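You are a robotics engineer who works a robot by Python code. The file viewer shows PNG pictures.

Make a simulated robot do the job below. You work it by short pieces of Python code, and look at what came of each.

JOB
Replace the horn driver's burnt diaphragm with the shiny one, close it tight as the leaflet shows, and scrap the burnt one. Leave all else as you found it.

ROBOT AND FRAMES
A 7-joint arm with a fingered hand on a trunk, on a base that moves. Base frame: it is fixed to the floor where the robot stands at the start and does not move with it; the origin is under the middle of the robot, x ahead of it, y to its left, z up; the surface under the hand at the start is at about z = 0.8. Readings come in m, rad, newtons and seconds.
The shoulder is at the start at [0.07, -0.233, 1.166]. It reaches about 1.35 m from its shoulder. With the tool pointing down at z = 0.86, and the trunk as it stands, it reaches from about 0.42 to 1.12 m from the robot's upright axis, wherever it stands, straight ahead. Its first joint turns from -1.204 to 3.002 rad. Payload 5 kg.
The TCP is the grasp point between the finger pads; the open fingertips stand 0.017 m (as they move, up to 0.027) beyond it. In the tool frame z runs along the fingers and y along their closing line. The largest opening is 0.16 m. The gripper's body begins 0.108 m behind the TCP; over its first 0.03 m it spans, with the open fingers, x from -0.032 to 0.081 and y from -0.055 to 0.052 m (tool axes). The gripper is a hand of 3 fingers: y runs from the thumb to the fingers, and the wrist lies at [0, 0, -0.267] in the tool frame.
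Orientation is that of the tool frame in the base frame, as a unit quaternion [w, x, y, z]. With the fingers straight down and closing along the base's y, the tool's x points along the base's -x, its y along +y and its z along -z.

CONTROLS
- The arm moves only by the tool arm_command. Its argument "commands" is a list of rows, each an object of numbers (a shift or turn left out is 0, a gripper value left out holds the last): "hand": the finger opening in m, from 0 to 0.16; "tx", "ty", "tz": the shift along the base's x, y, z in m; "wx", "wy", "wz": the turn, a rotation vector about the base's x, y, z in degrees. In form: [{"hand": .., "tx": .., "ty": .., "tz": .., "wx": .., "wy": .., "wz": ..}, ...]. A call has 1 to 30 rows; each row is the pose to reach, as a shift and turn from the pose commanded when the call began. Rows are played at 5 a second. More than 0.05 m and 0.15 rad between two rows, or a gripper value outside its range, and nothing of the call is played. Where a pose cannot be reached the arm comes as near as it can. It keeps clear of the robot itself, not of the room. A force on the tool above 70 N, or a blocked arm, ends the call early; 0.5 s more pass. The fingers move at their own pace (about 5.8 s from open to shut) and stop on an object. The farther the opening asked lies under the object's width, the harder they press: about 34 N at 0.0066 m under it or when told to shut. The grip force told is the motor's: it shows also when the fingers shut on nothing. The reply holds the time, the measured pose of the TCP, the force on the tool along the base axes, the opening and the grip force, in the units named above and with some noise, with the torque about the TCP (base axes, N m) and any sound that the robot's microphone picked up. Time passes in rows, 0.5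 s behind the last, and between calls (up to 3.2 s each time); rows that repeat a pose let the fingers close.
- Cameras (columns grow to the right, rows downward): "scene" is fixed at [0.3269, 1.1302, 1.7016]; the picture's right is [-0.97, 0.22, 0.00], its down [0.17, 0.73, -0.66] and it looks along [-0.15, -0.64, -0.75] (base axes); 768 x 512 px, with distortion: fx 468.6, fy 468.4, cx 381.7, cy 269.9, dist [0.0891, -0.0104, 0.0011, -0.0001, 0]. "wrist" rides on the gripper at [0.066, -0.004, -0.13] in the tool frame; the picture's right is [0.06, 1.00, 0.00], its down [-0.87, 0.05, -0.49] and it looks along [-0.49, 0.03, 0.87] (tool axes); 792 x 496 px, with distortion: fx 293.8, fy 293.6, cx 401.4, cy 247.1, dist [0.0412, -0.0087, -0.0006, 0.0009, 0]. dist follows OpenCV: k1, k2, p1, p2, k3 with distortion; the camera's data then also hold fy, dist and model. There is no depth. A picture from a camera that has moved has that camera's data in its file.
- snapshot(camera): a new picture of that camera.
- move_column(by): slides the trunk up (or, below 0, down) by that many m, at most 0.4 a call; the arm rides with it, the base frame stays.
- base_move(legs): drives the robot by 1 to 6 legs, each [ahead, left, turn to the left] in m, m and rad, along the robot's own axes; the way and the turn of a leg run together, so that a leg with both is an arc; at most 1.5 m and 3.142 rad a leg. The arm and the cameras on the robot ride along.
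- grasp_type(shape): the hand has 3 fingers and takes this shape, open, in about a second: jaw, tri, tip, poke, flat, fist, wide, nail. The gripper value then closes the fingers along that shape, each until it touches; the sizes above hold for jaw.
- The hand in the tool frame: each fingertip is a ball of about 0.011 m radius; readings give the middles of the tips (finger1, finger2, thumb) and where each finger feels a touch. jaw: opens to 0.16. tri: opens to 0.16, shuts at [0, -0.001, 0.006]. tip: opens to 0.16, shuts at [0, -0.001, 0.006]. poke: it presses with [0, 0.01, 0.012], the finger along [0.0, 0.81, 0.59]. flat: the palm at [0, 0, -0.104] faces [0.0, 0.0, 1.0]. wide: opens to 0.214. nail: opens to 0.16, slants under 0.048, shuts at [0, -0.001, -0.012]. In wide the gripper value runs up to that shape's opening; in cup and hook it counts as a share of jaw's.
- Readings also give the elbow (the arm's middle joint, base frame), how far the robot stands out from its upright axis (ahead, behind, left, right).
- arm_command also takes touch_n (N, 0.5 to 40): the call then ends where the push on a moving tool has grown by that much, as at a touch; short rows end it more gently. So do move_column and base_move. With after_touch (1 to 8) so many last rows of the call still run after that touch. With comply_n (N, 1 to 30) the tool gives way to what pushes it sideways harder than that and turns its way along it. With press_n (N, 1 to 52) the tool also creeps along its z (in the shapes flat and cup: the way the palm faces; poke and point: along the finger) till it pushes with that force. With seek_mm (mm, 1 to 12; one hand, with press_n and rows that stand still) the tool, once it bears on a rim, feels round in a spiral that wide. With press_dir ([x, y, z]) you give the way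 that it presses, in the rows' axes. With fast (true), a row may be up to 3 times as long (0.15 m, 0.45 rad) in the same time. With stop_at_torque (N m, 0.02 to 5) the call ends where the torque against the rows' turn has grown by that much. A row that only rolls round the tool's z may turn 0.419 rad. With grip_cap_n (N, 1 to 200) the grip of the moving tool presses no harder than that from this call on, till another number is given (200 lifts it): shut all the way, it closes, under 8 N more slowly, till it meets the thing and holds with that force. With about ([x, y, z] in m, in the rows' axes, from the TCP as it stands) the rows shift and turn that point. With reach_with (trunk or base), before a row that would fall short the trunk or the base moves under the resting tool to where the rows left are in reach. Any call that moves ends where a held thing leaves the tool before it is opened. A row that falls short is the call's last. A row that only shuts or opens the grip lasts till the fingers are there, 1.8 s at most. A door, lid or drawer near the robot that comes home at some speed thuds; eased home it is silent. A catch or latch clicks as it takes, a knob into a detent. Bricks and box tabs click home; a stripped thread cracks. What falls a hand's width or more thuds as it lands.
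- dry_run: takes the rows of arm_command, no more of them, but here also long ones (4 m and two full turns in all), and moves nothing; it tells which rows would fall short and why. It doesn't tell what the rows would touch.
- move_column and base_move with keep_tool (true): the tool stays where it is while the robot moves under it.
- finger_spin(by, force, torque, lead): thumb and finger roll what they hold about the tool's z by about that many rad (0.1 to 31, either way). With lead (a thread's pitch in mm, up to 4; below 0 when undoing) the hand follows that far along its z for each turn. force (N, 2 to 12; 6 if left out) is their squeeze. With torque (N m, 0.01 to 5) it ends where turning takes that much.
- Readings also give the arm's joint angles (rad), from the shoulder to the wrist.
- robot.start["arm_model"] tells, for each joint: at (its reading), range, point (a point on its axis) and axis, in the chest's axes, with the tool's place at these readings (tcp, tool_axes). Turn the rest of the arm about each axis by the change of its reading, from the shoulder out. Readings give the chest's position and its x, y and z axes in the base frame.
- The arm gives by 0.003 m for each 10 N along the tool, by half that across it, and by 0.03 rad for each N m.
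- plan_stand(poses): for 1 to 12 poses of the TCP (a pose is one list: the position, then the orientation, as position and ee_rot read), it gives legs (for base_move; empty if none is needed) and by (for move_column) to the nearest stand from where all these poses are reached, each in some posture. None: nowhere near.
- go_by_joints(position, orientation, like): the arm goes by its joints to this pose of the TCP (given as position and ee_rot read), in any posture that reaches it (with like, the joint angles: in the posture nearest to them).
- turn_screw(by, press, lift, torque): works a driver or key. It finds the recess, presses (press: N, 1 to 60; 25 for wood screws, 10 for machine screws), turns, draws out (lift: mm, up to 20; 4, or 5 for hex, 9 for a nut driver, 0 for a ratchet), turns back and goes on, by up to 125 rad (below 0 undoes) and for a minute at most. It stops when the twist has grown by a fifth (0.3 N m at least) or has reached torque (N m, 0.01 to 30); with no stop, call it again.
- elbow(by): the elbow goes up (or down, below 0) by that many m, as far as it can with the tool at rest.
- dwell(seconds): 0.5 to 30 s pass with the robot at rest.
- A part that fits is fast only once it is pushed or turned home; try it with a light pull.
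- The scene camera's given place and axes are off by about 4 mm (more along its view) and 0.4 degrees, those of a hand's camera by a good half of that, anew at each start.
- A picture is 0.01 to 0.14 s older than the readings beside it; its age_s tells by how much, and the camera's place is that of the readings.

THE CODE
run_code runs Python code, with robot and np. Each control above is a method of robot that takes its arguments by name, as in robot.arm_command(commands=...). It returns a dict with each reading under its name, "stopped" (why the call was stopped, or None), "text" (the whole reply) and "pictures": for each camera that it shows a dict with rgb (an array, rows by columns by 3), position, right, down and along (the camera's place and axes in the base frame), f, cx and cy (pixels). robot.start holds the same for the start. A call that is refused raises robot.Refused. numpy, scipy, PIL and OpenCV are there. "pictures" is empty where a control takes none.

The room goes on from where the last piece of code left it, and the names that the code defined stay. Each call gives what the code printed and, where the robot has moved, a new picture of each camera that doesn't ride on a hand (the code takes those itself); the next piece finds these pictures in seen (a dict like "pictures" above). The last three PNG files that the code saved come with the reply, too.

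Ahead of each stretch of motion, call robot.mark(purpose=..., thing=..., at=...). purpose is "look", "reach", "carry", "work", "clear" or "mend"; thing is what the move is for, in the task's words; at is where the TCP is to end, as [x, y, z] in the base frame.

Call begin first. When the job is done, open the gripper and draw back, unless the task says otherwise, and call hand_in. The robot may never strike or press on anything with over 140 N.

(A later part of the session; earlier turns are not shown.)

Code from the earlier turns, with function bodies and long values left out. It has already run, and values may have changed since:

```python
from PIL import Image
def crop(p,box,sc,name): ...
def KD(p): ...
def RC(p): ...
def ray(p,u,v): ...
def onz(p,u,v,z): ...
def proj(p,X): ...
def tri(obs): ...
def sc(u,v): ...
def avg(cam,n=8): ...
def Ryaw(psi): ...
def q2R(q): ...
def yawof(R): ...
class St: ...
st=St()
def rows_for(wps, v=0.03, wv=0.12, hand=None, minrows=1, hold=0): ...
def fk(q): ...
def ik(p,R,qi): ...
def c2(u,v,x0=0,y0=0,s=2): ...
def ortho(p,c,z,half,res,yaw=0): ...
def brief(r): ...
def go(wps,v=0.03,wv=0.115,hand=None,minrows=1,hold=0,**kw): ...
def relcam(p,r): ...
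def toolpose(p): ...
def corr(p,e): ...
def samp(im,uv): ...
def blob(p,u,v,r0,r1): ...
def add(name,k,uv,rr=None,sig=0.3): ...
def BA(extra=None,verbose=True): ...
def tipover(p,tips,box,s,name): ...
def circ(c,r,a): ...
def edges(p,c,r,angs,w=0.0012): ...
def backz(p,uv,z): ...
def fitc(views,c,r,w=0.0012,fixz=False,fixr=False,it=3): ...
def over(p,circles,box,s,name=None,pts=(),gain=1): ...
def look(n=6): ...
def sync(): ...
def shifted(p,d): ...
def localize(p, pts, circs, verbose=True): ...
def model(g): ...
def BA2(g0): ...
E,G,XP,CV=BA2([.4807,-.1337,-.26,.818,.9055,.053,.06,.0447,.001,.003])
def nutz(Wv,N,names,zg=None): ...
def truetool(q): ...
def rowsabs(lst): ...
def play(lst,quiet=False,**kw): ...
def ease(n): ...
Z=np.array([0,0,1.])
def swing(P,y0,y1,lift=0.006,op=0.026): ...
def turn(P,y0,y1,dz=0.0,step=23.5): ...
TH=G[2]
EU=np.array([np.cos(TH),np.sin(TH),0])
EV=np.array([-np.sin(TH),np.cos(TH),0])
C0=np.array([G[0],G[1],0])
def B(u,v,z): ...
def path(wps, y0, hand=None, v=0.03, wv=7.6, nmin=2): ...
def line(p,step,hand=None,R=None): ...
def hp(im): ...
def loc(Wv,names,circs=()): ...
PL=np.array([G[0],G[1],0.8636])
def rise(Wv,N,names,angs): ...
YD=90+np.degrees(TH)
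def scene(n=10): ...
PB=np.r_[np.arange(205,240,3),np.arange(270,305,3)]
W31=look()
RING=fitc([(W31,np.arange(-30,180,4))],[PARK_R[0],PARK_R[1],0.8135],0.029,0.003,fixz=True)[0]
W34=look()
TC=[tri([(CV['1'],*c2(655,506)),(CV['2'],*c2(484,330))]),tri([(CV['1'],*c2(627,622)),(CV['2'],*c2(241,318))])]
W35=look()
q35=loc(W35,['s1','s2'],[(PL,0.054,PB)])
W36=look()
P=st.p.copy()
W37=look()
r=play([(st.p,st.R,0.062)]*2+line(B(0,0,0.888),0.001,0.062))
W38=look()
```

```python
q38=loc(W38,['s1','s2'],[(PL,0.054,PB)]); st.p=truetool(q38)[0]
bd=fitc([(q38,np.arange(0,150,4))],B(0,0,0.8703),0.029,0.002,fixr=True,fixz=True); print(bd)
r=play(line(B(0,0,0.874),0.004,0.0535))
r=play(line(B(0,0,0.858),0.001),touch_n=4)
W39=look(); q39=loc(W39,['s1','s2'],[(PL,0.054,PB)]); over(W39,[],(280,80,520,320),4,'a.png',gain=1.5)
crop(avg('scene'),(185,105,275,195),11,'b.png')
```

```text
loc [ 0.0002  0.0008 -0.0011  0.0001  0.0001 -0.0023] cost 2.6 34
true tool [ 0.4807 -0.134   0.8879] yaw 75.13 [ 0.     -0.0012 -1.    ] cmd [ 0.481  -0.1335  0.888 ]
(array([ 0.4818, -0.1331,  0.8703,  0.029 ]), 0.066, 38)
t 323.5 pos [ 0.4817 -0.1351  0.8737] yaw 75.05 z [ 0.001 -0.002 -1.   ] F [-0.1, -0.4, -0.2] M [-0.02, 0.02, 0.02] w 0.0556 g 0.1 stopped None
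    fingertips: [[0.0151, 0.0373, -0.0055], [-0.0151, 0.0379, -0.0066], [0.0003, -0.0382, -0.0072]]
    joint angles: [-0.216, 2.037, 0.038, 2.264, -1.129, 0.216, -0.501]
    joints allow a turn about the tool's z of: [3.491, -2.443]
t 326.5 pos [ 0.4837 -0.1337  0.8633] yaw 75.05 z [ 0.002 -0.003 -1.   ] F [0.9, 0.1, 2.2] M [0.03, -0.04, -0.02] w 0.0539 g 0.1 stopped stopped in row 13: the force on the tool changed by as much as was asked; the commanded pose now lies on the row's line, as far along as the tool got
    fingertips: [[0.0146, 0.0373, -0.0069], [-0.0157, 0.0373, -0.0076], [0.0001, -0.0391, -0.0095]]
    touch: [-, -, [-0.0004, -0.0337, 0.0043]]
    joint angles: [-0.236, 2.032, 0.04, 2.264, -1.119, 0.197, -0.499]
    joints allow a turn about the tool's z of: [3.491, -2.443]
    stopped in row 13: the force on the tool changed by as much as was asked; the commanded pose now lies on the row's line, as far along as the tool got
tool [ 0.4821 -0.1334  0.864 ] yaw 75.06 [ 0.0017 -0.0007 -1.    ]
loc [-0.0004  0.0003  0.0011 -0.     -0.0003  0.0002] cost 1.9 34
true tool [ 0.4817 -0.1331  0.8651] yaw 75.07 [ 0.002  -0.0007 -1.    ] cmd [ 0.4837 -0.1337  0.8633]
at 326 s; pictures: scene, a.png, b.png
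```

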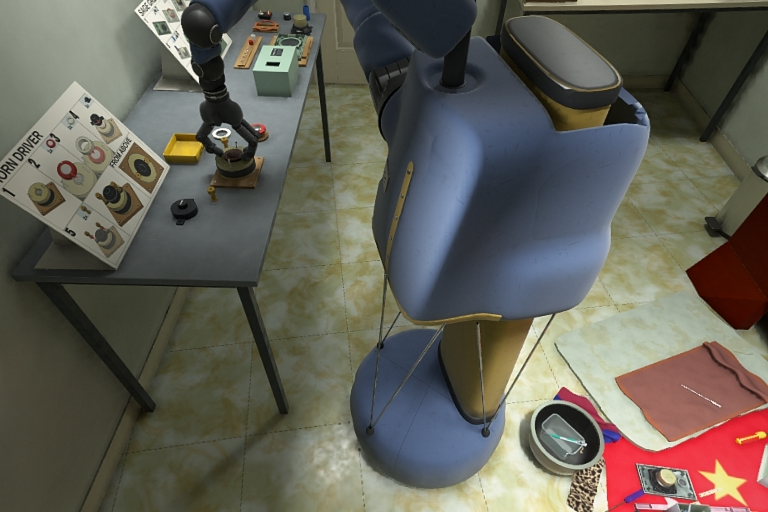

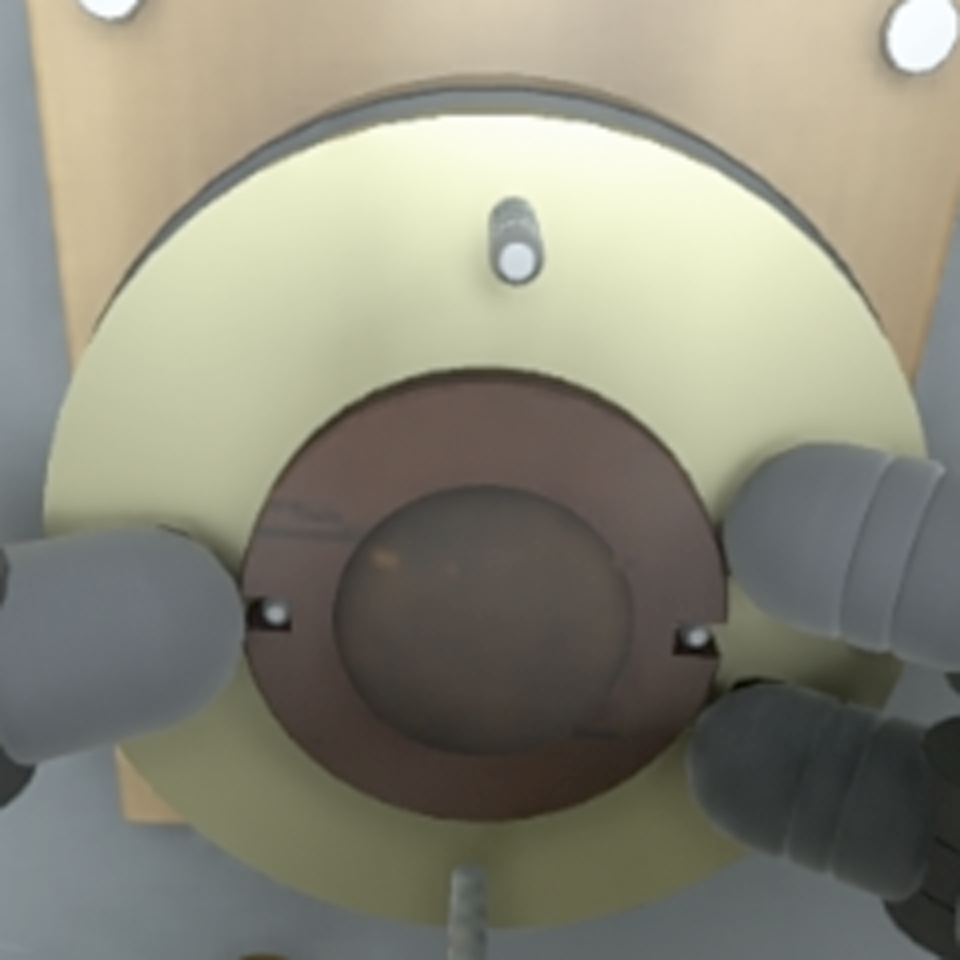

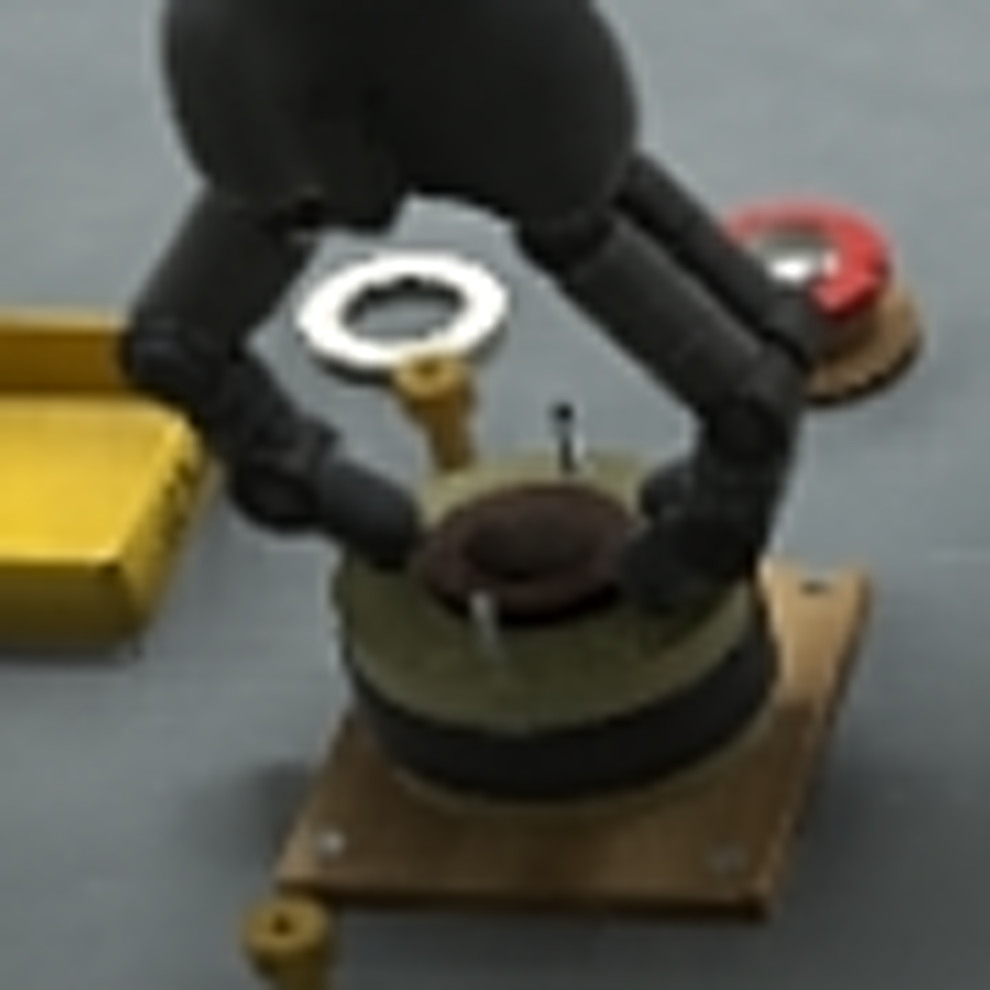

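```python
st.p=truetool(q39)[0]; st.R=Ryaw(YD); P=st.p.copy()
r=play([(P-0.002*Z,st.R,0.05),(P-0.004*Z,st.R,0.047),(P-0.006*Z,st.R,0.03),(P-0.007*Z,st.R,0.03),(P-0.007*Z,st.R,0.03),(P-0.007*Z,st.R,0.03),(P-0.007*Z,st.R,0.03)],grip_cap_n=10)
W40=look(); q40=loc(W40,['s1','s2'],[(PL,0.054,PB)]); over(W40,[],(280,80,520,320),4,'a.png',gain=1.5)
crop(avg('scene'),(185,105,275,195),11,'b.png')
```

```text
t 327.9 pos [ 0.483  -0.1333  0.8608] yaw 75.14 z [ 0.  0. -1.] F [-1.0, 2.1, 10.0] M [-0.03, 0.05, -0.03] w 0.0496 g 5.3 stopped None
    mean force: [-0.55, 1.65, 10.74]
    fingertips: [[0.0154, 0.0358, -0.0099], [-0.0155, 0.0352, -0.011], [0.0, -0.0369, -0.0118]]
    touch: [[0.0127, 0.0293, -0.002], [-0.013, 0.0292, -0.0034], [-0.0011, -0.0288, -0.0028]]
    joint angles: [-0.246, 2.03, 0.04, 2.26, -1.115, 0.195, -0.503]
    joints allow a turn about the tool's z of: [3.491, -2.443]
tool [ 0.4827 -0.1335  0.8604] yaw 75.21 [-0.0014  0.0004 -1.    ]
loc [-0.0014  0.0005  0.0011 -0.0001 -0.0004 -0.0008] cost 2.7 34
true tool [ 0.4814 -0.133   0.8615] yaw 75.16 [-0.001   0.0004 -1.    ] cmd [ 0.4817 -0.1331  0.8581]
at 328 s; pictures: scene, a.png, b.png
```

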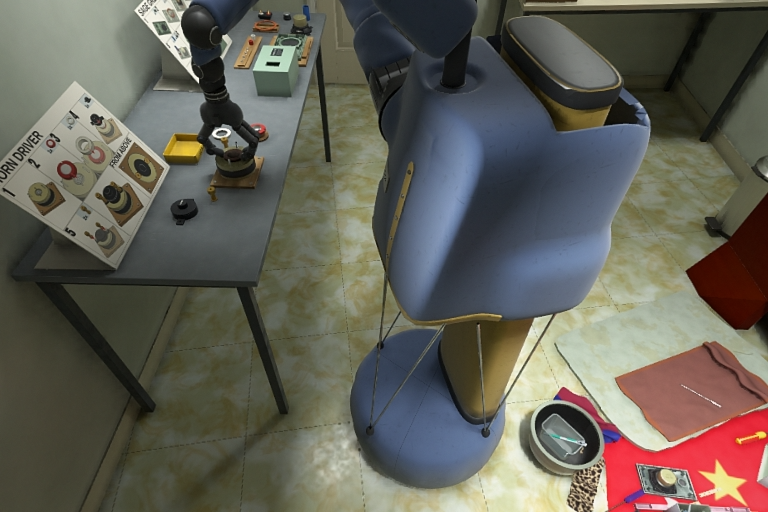

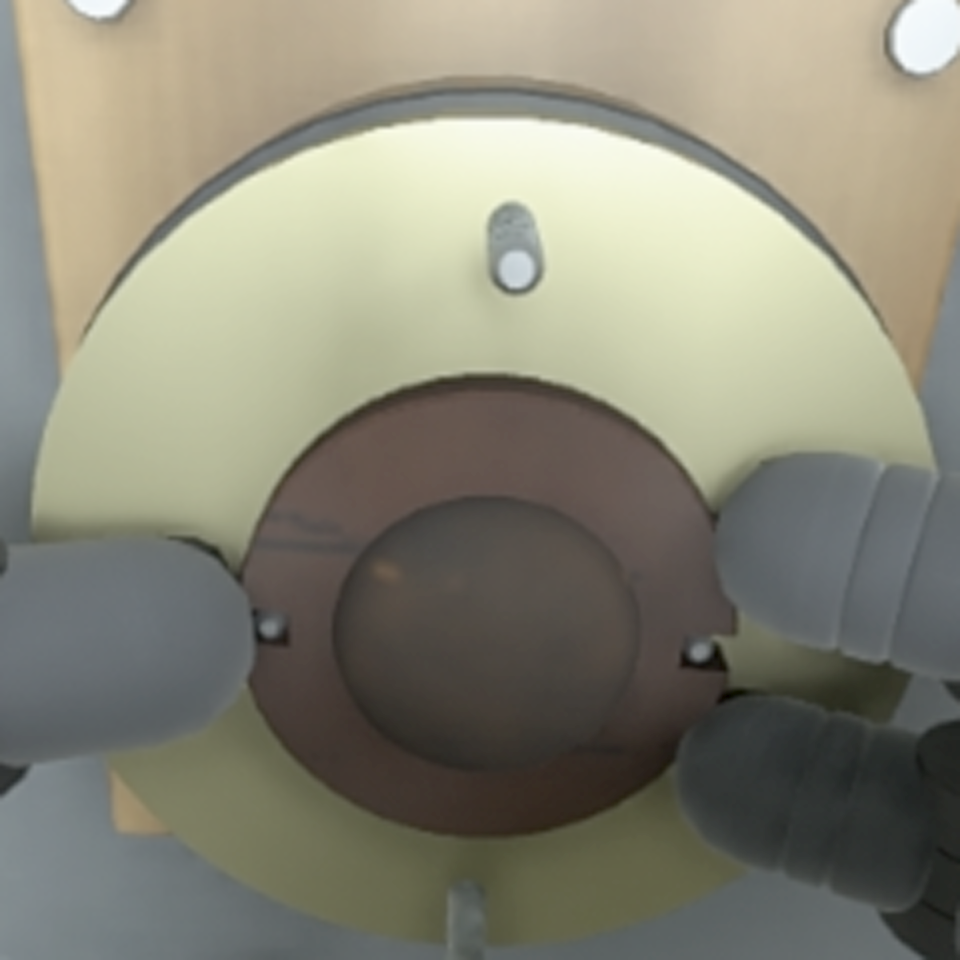

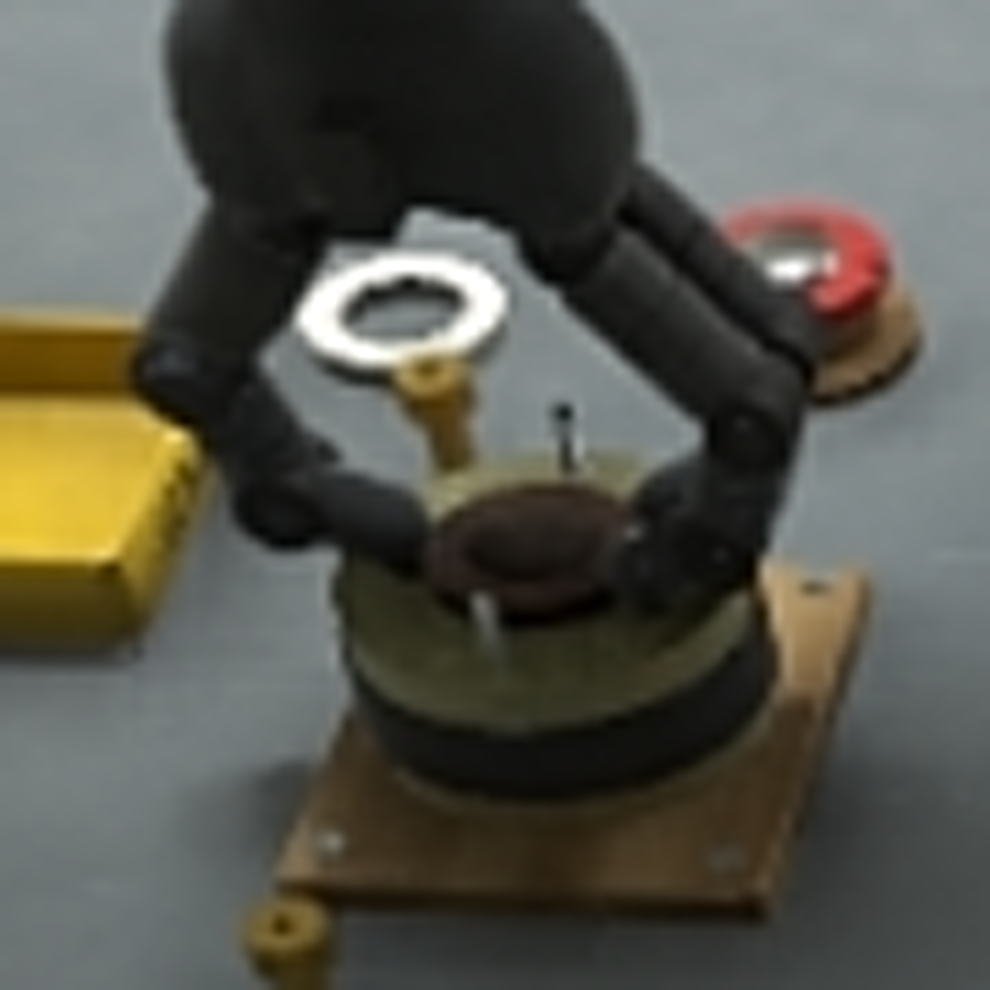

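```python
TRAY=B(0.1835,-0.097,0.83)
robot.mark(purpose='carry',thing="burnt diaphragm",at=TRAY.tolist())
P=st.p.copy()
r=play([(P+d*Z,st.R,None) for d in (0.001,0.002,0.003,0.004,0.006,0.009,0.013,0.018,0.023)])
W41=look()
Image.fromarray(np.hstack([over(Wv,[],(290,80,510,320),3.5,gain=1.5) for Wv in (W40,W41)])).save('a.png')
crop(avg('scene'),(185,105,275,195),11,'b.png')
```

```text
t 330.1 pos [ 0.4824 -0.1325  0.8803] yaw 75.05 z [ 0.001 -0.002 -1.   ] F [0.5, 0.5, -0.7] M [0.01, 0.02, 0.01] w 0.0494 g 10.3 stopped None
    fingertips: [[0.0148, 0.034, -0.0108], [-0.0148, 0.0343, -0.0107], [-0.0003, -0.0346, -0.0125]]
    touch: [[0.009, 0.0288, 0.0002], [-0.0086, 0.0288, 0.0002], [0.0003, -0.0268, -0.009]]
    joint angles: [-0.204, 2.042, 0.04, 2.265, -1.134, 0.229, -0.501]
    joints allow a turn about the tool's z of: [3.491, -2.443]
tool [ 0.4817 -0.1332  0.8808] yaw 75.15 [-0.0001 -0.0008 -1.    ]
at 330 s; pictures: scene, a.png, b.png
```

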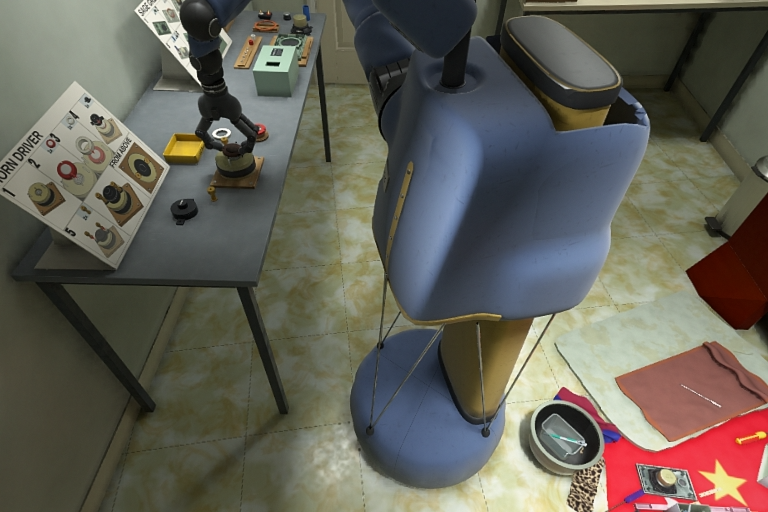

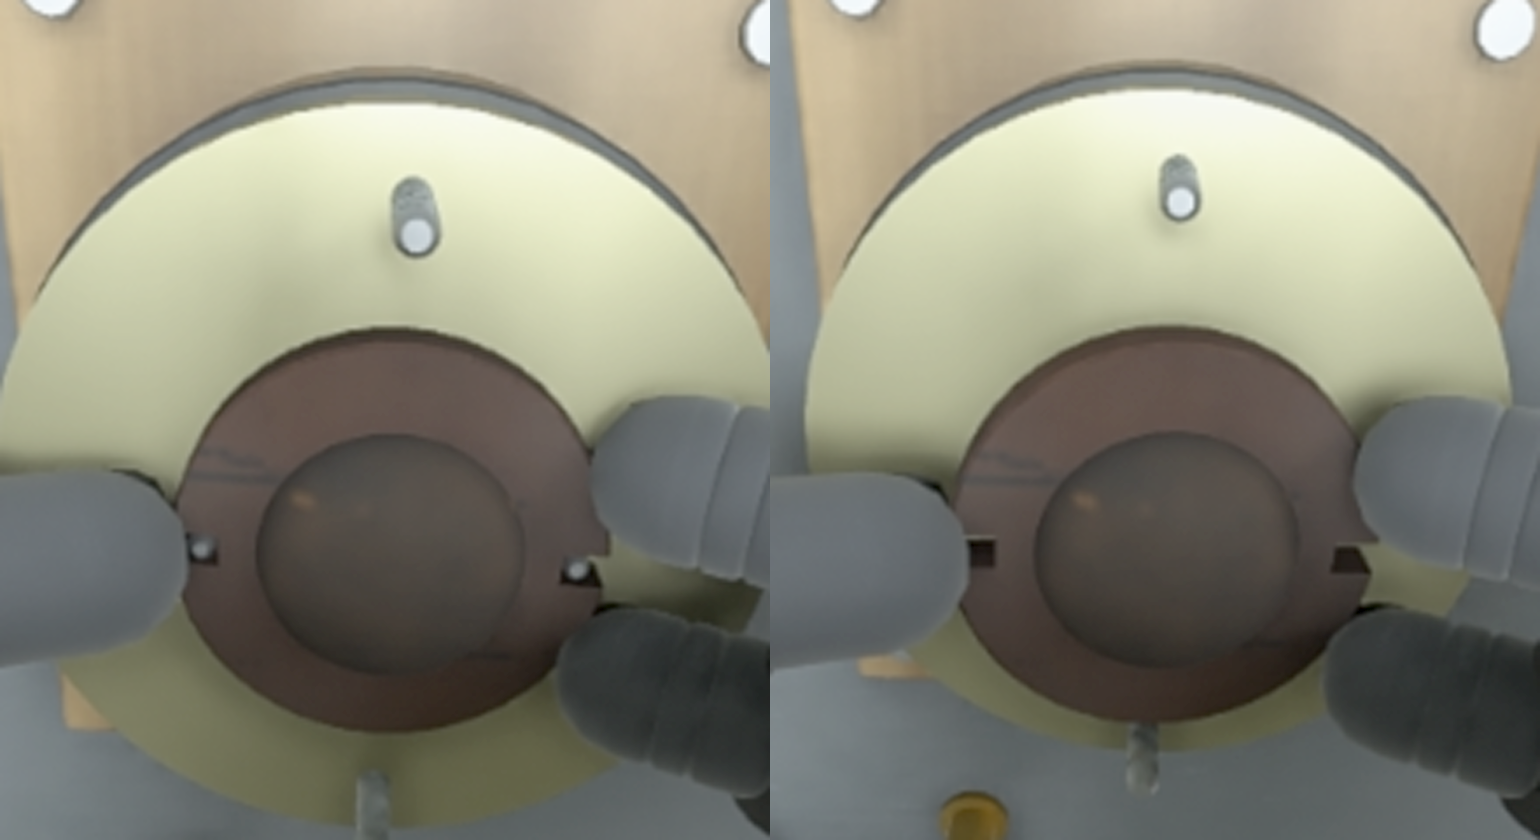

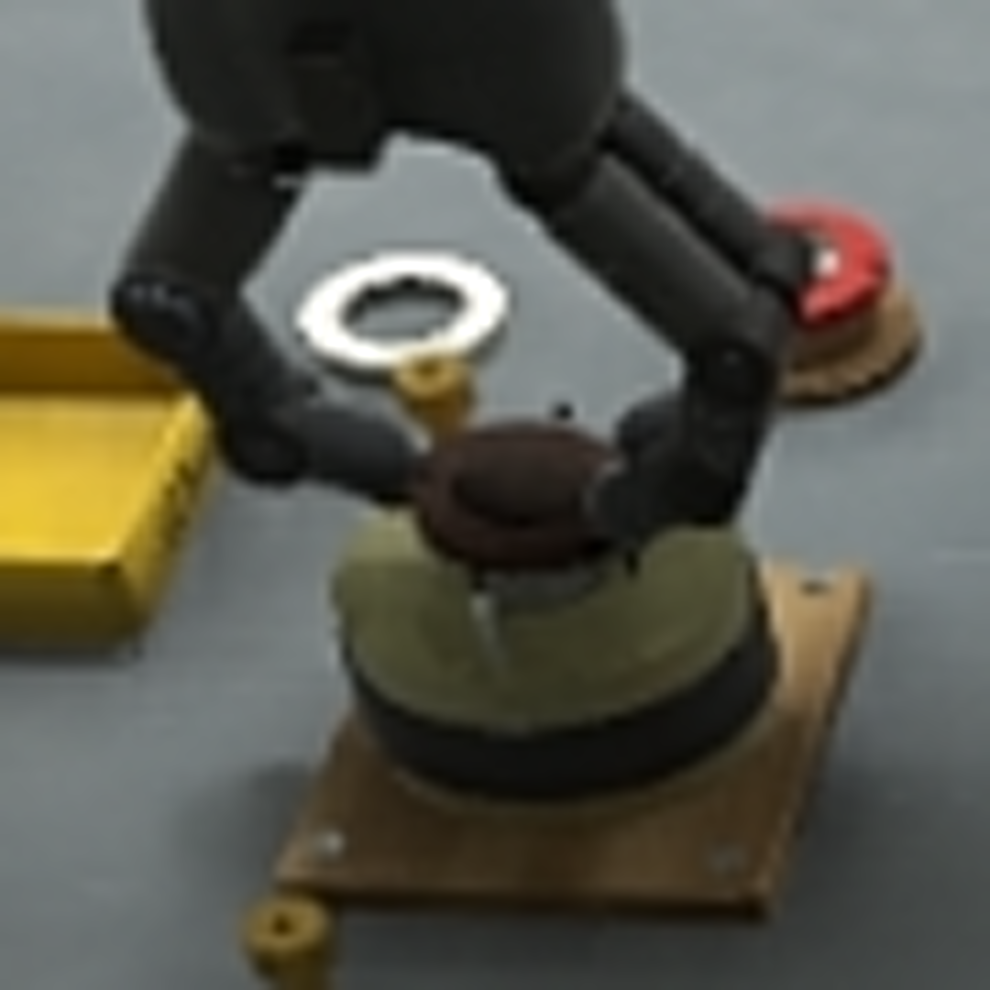

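```python
YT=YD-90
r=play(path([(B(0.012,0,0.902),YD),(B(0.12,-0.055,0.90),YD-55),(B(0.1835,-0.097,0.86),YT),(B(0.1835,-0.097,0.832),YT)],YD,v=0.022,wv=7))
W42=look(); crop(W42,(0,0,792,496),2,'a.png')
crop(avg('scene'),(140,90,280,200),8,'b.png')
```

```text
t 334.0 pos [ 0.6336 -0.2756  0.8312] yaw -14.70 z [-0.002  0.    -1.   ] F [-0.4, 0.1, -0.8] M [-0.04, -0.01, 0.0] w 0.0494 g 9.8 stopped None
    fingertips: [[0.0148, 0.034, -0.0108], [-0.0148, 0.0343, -0.0107], [-0.0003, -0.0346, -0.0125]]
    touch: [[0.0083, 0.0296, -0.0001], [-0.0098, 0.0292, 0.0], [-0.0003, -0.0266, -0.0085]]
    joint angles: [-0.609, 2.063, 0.243, 1.749, -1.086, 0.314, 0.73]
    joints allow a turn about the tool's z of: [2.269, -4.014]
tool [ 0.633  -0.2744  0.831 ] yaw -14.64 [-0.0014  0.0021 -1.    ]
at 334 s; pictures: scene, a.png, b.png
```

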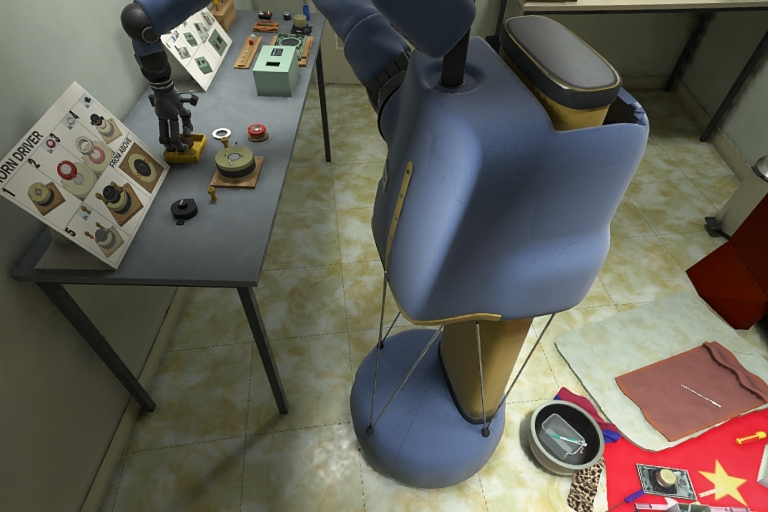

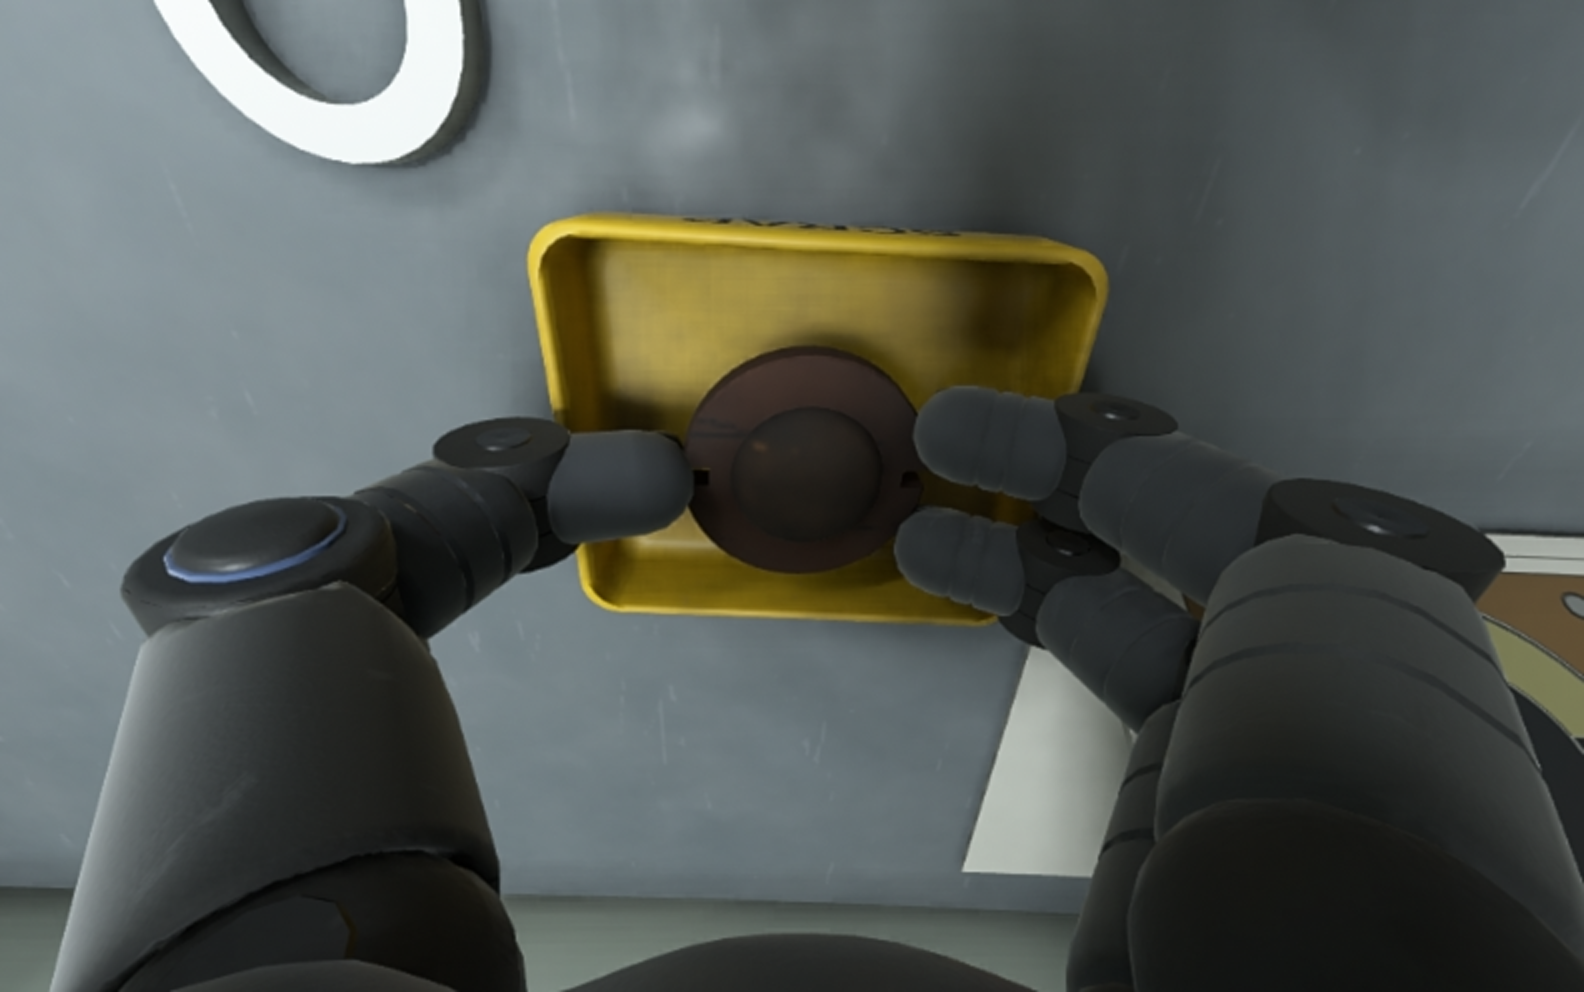

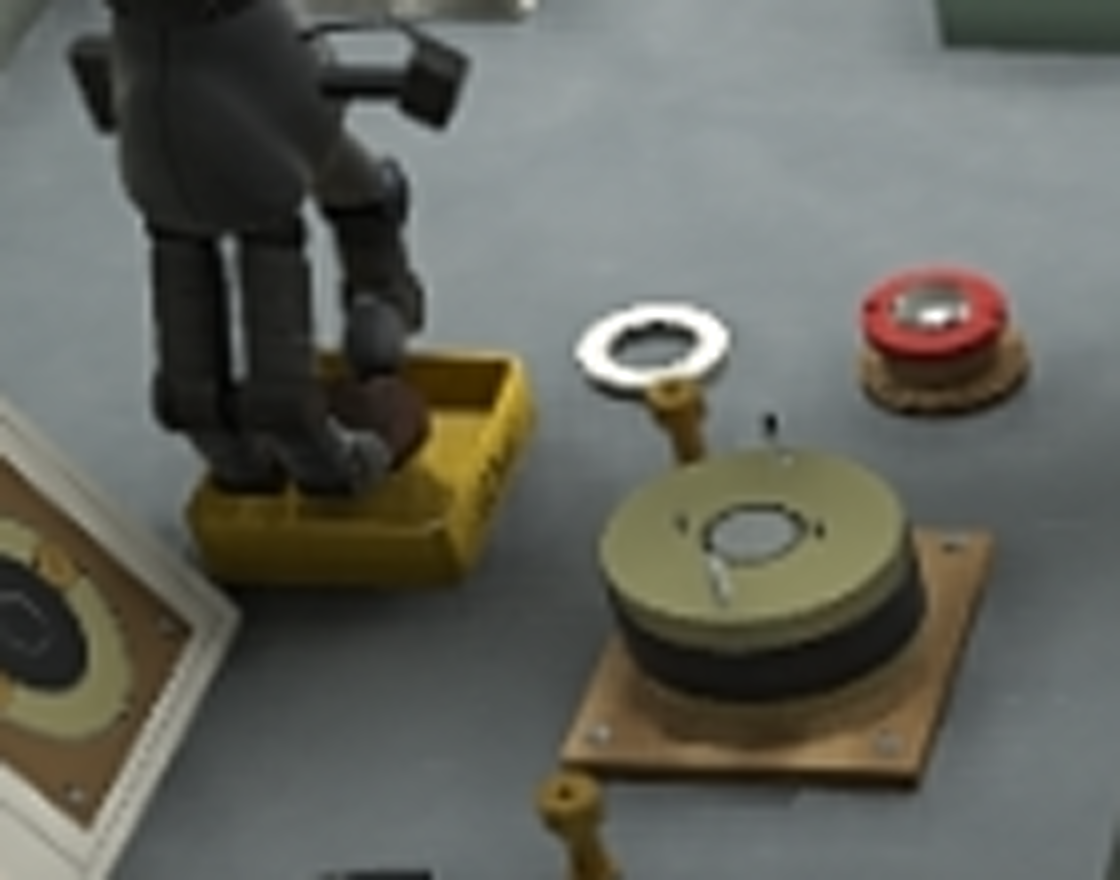

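```python
P=st.p-0.003*Z
r=play([(P,st.R,None)],quiet=True)
robot.mark(purpose='clear',thing="burnt diaphragm",at=B(0.16,-0.11,0.89).tolist())
r=play([(P,st.R,0.057),(P,st.R,0.057)]+path([(P+0.03*Z,YT),(B(0.16,-0.11,0.89),YT+12)],YT,0.057,v=0.018))
W43=look(); crop(W43,(0,0,792,496),2,'a.png')
ND=np.array([0.4106,-0.3215,0.8335])
robot.mark(purpose='reach',thing="shiny diaphragm",at=[ND[0],ND[1],0.84])
r=robot.grasp_type(shape='tip')
r=play(path([(ND+[0.05,0.005,0.062],YD-15),(ND+0.04*Z,YD)],YT+12,0.066,v=0.013,wv=5))
W44=look(); crop(W44,(0,0,792,496),2,'b.png')
```

```text
t 337.1 pos [ 0.61   -0.2806  0.8888] yaw -2.98 z [-0.    -0.004 -1.   ] F [-0.4, 0.3, 0.4] M [0.01, 0.03, 0.03] w 0.0562 g 0.0 stopped None
    fingertips: [[0.0152, 0.0384, -0.005], [-0.0152, 0.0386, -0.0045], [0.0005, -0.0397, -0.0074]]
    joint angles: [-0.442, 2.047, 0.182, 1.792, -1.182, 0.342, 0.499]
    joints allow a turn about the tool's z of: [2.443, -3.665]
tool [ 0.6096 -0.2807  0.8897] yaw -3.09 [ 0.0006 -0.0005 -1.    ]
t 342.3 pos [ 0.4129 -0.3224  0.8714] yaw 75.14 z [ 0.006 -0.001 -1.   ] F [0.1, -0.1, 0.2] M [-0.01, 0.0, 0.0] w 0.0653 g 0.0 stopped None
    fingertips: [[0.0156, 0.0425, 0.0054], [-0.0147, 0.0436, 0.0064], [0.0001, -0.0446, 0.0048]]
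    joint angles: [0.258, 2.077, -0.602, 2.08, -1.063, 0.272, -0.941]
    joints allow a turn about the tool's z of: [4.014, -2.094]
tool [ 0.4116 -0.3226  0.8734] yaw 75.19 [ 0.0051  0.0017 -1.    ]
at 342 s; pictures: scene, a.png, b.png
```

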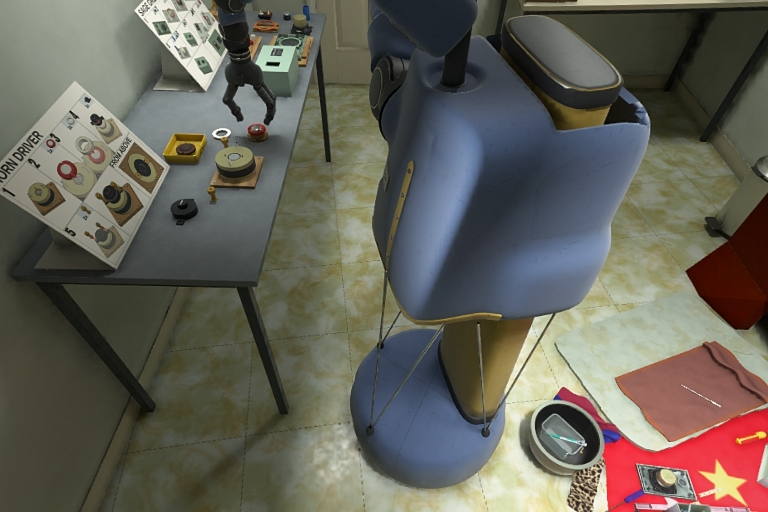

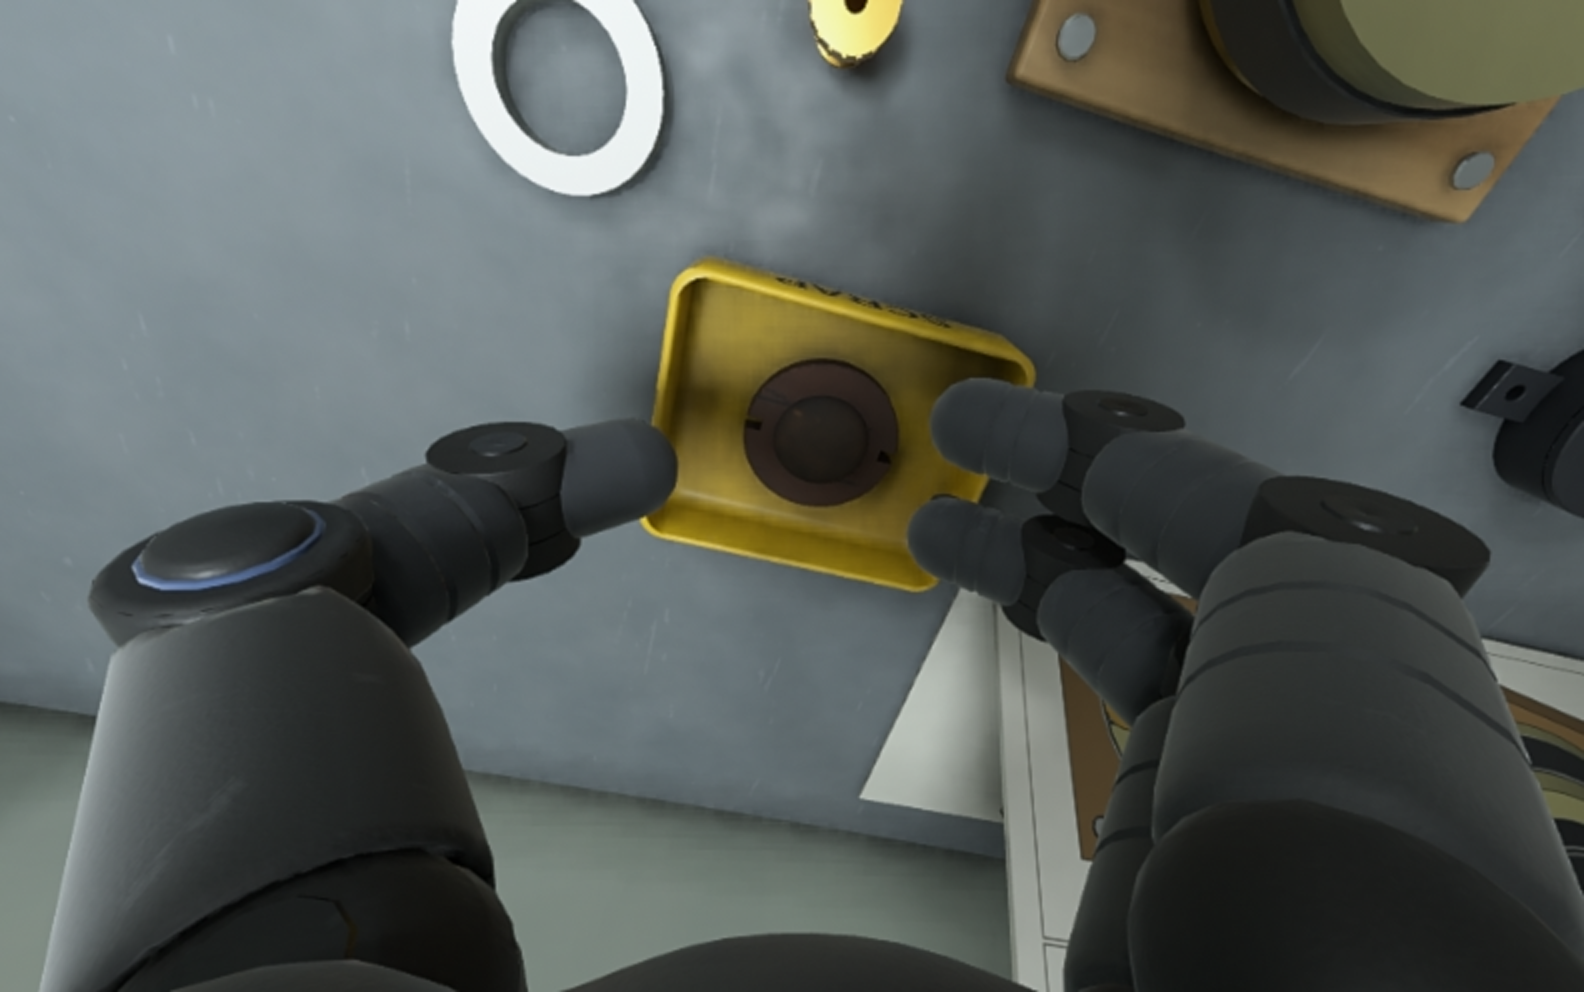

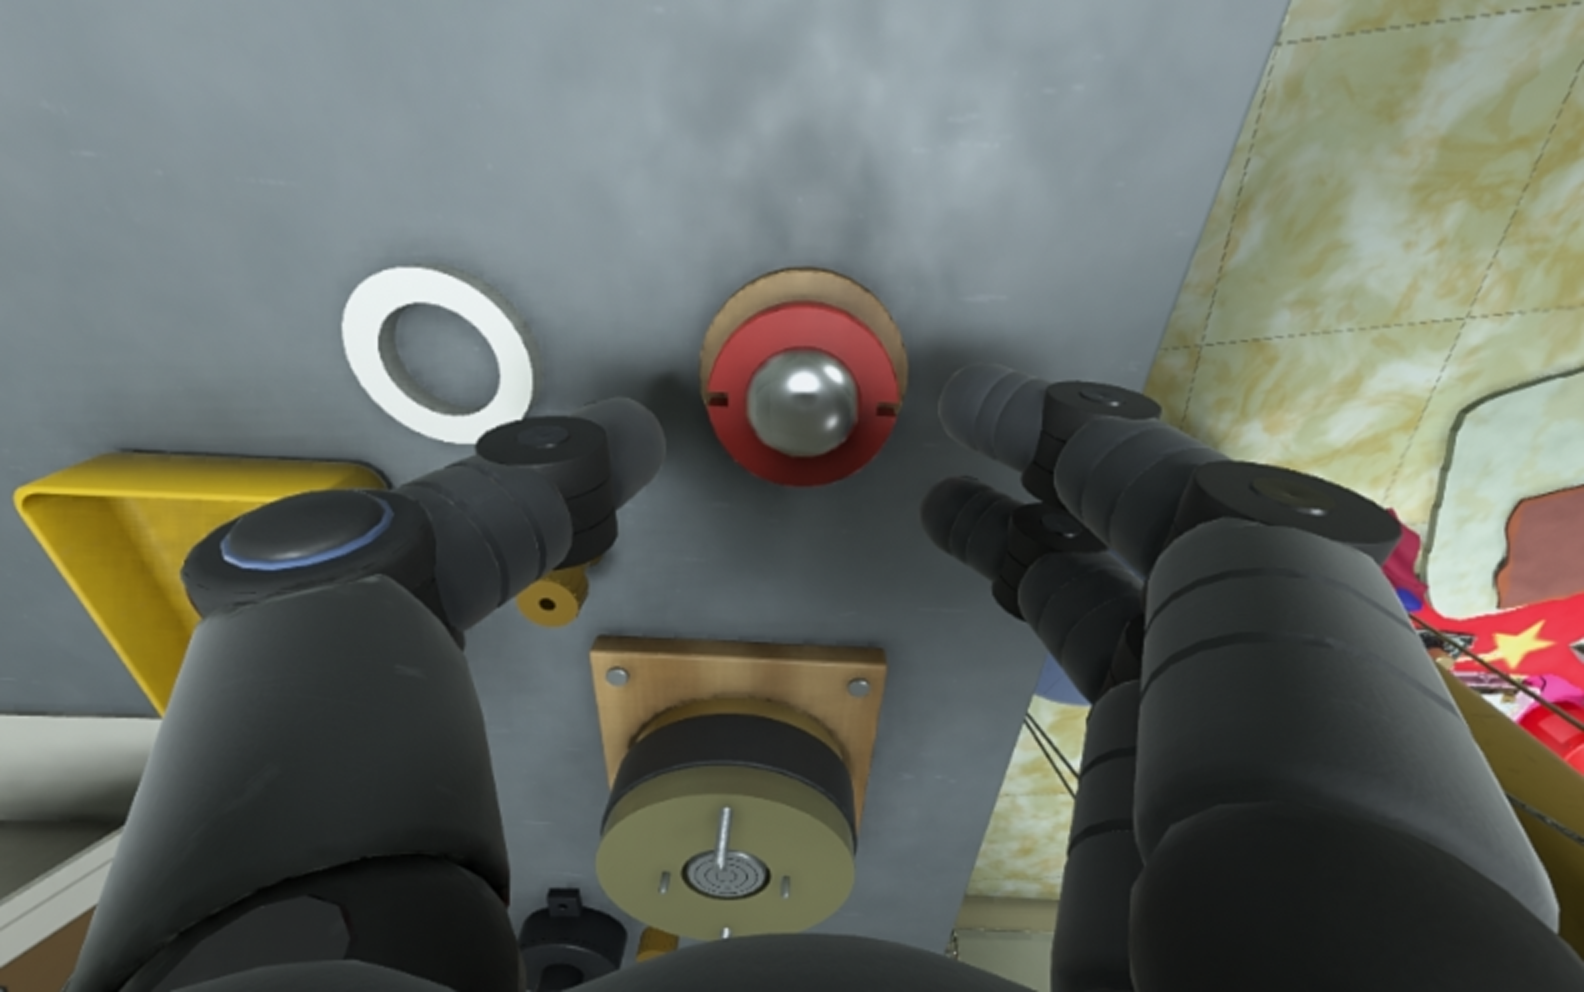

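```python
q44=loc(W44,['s1','s2'],[(PL,0.054,np.r_[np.arange(130,170,4),np.arange(-20,20,4)])])
f=fitc([(q44,np.arange(0,152,3))],ND,0.029,0.002,fixr=True); print(f)
f2=fitc([(q44,np.arange(0,152,3)),(CV['1'],np.arange(200,330,4)),(CV['A'],np.arange(10,150,4))],ND,0.029,0.002,fixr=True); print(f2)
print('ring',fitc([(q44,np.arange(-90,40,3)),(W43,np.arange(-90,20,3))],[RING[0],RING[1],0.8135],0.029,0.003,fixr=True),RING)
pts=[B(s*0.025,0,z) for s in (1,-1) for z in (0.8642,0.870)]+[B(0,-0.044,z) for z in (0.8642,0.8842)]
over(q44,[(B(0,0,0.8642),0.0175)],(310,390,420,475),12,'a.png',pts=pts,gain=1.2)
Image.fromarray((255*(ortho(q44,f[0],f[0][2],0.04,0.00008,np.degrees(TH))/255.)**.7).astype(np.uint8)).save('b.png')
```

```text
loc [-0.0012  0.0023 -0.0007 -0.002  -0.0004 -0.0005] cost 11.5 30
true tool [ 0.4104 -0.3205  0.8725] yaw 75.16 [ 0.0056 -0.0003 -1.    ] cmd [ 0.4106 -0.3215  0.8735]
(array([ 0.4104, -0.3211,  0.8322,  0.029 ]), 0.094, 51)
(array([ 0.4105, -0.3214,  0.8327,  0.029 ]), 0.1, 119)
ring (array([ 0.5267, -0.3504,  0.8107,  0.029 ]), 0.169, 81) [ 0.5263 -0.3507  0.8135  0.0288]
at 342 s; pictures: a.png, b.png
```

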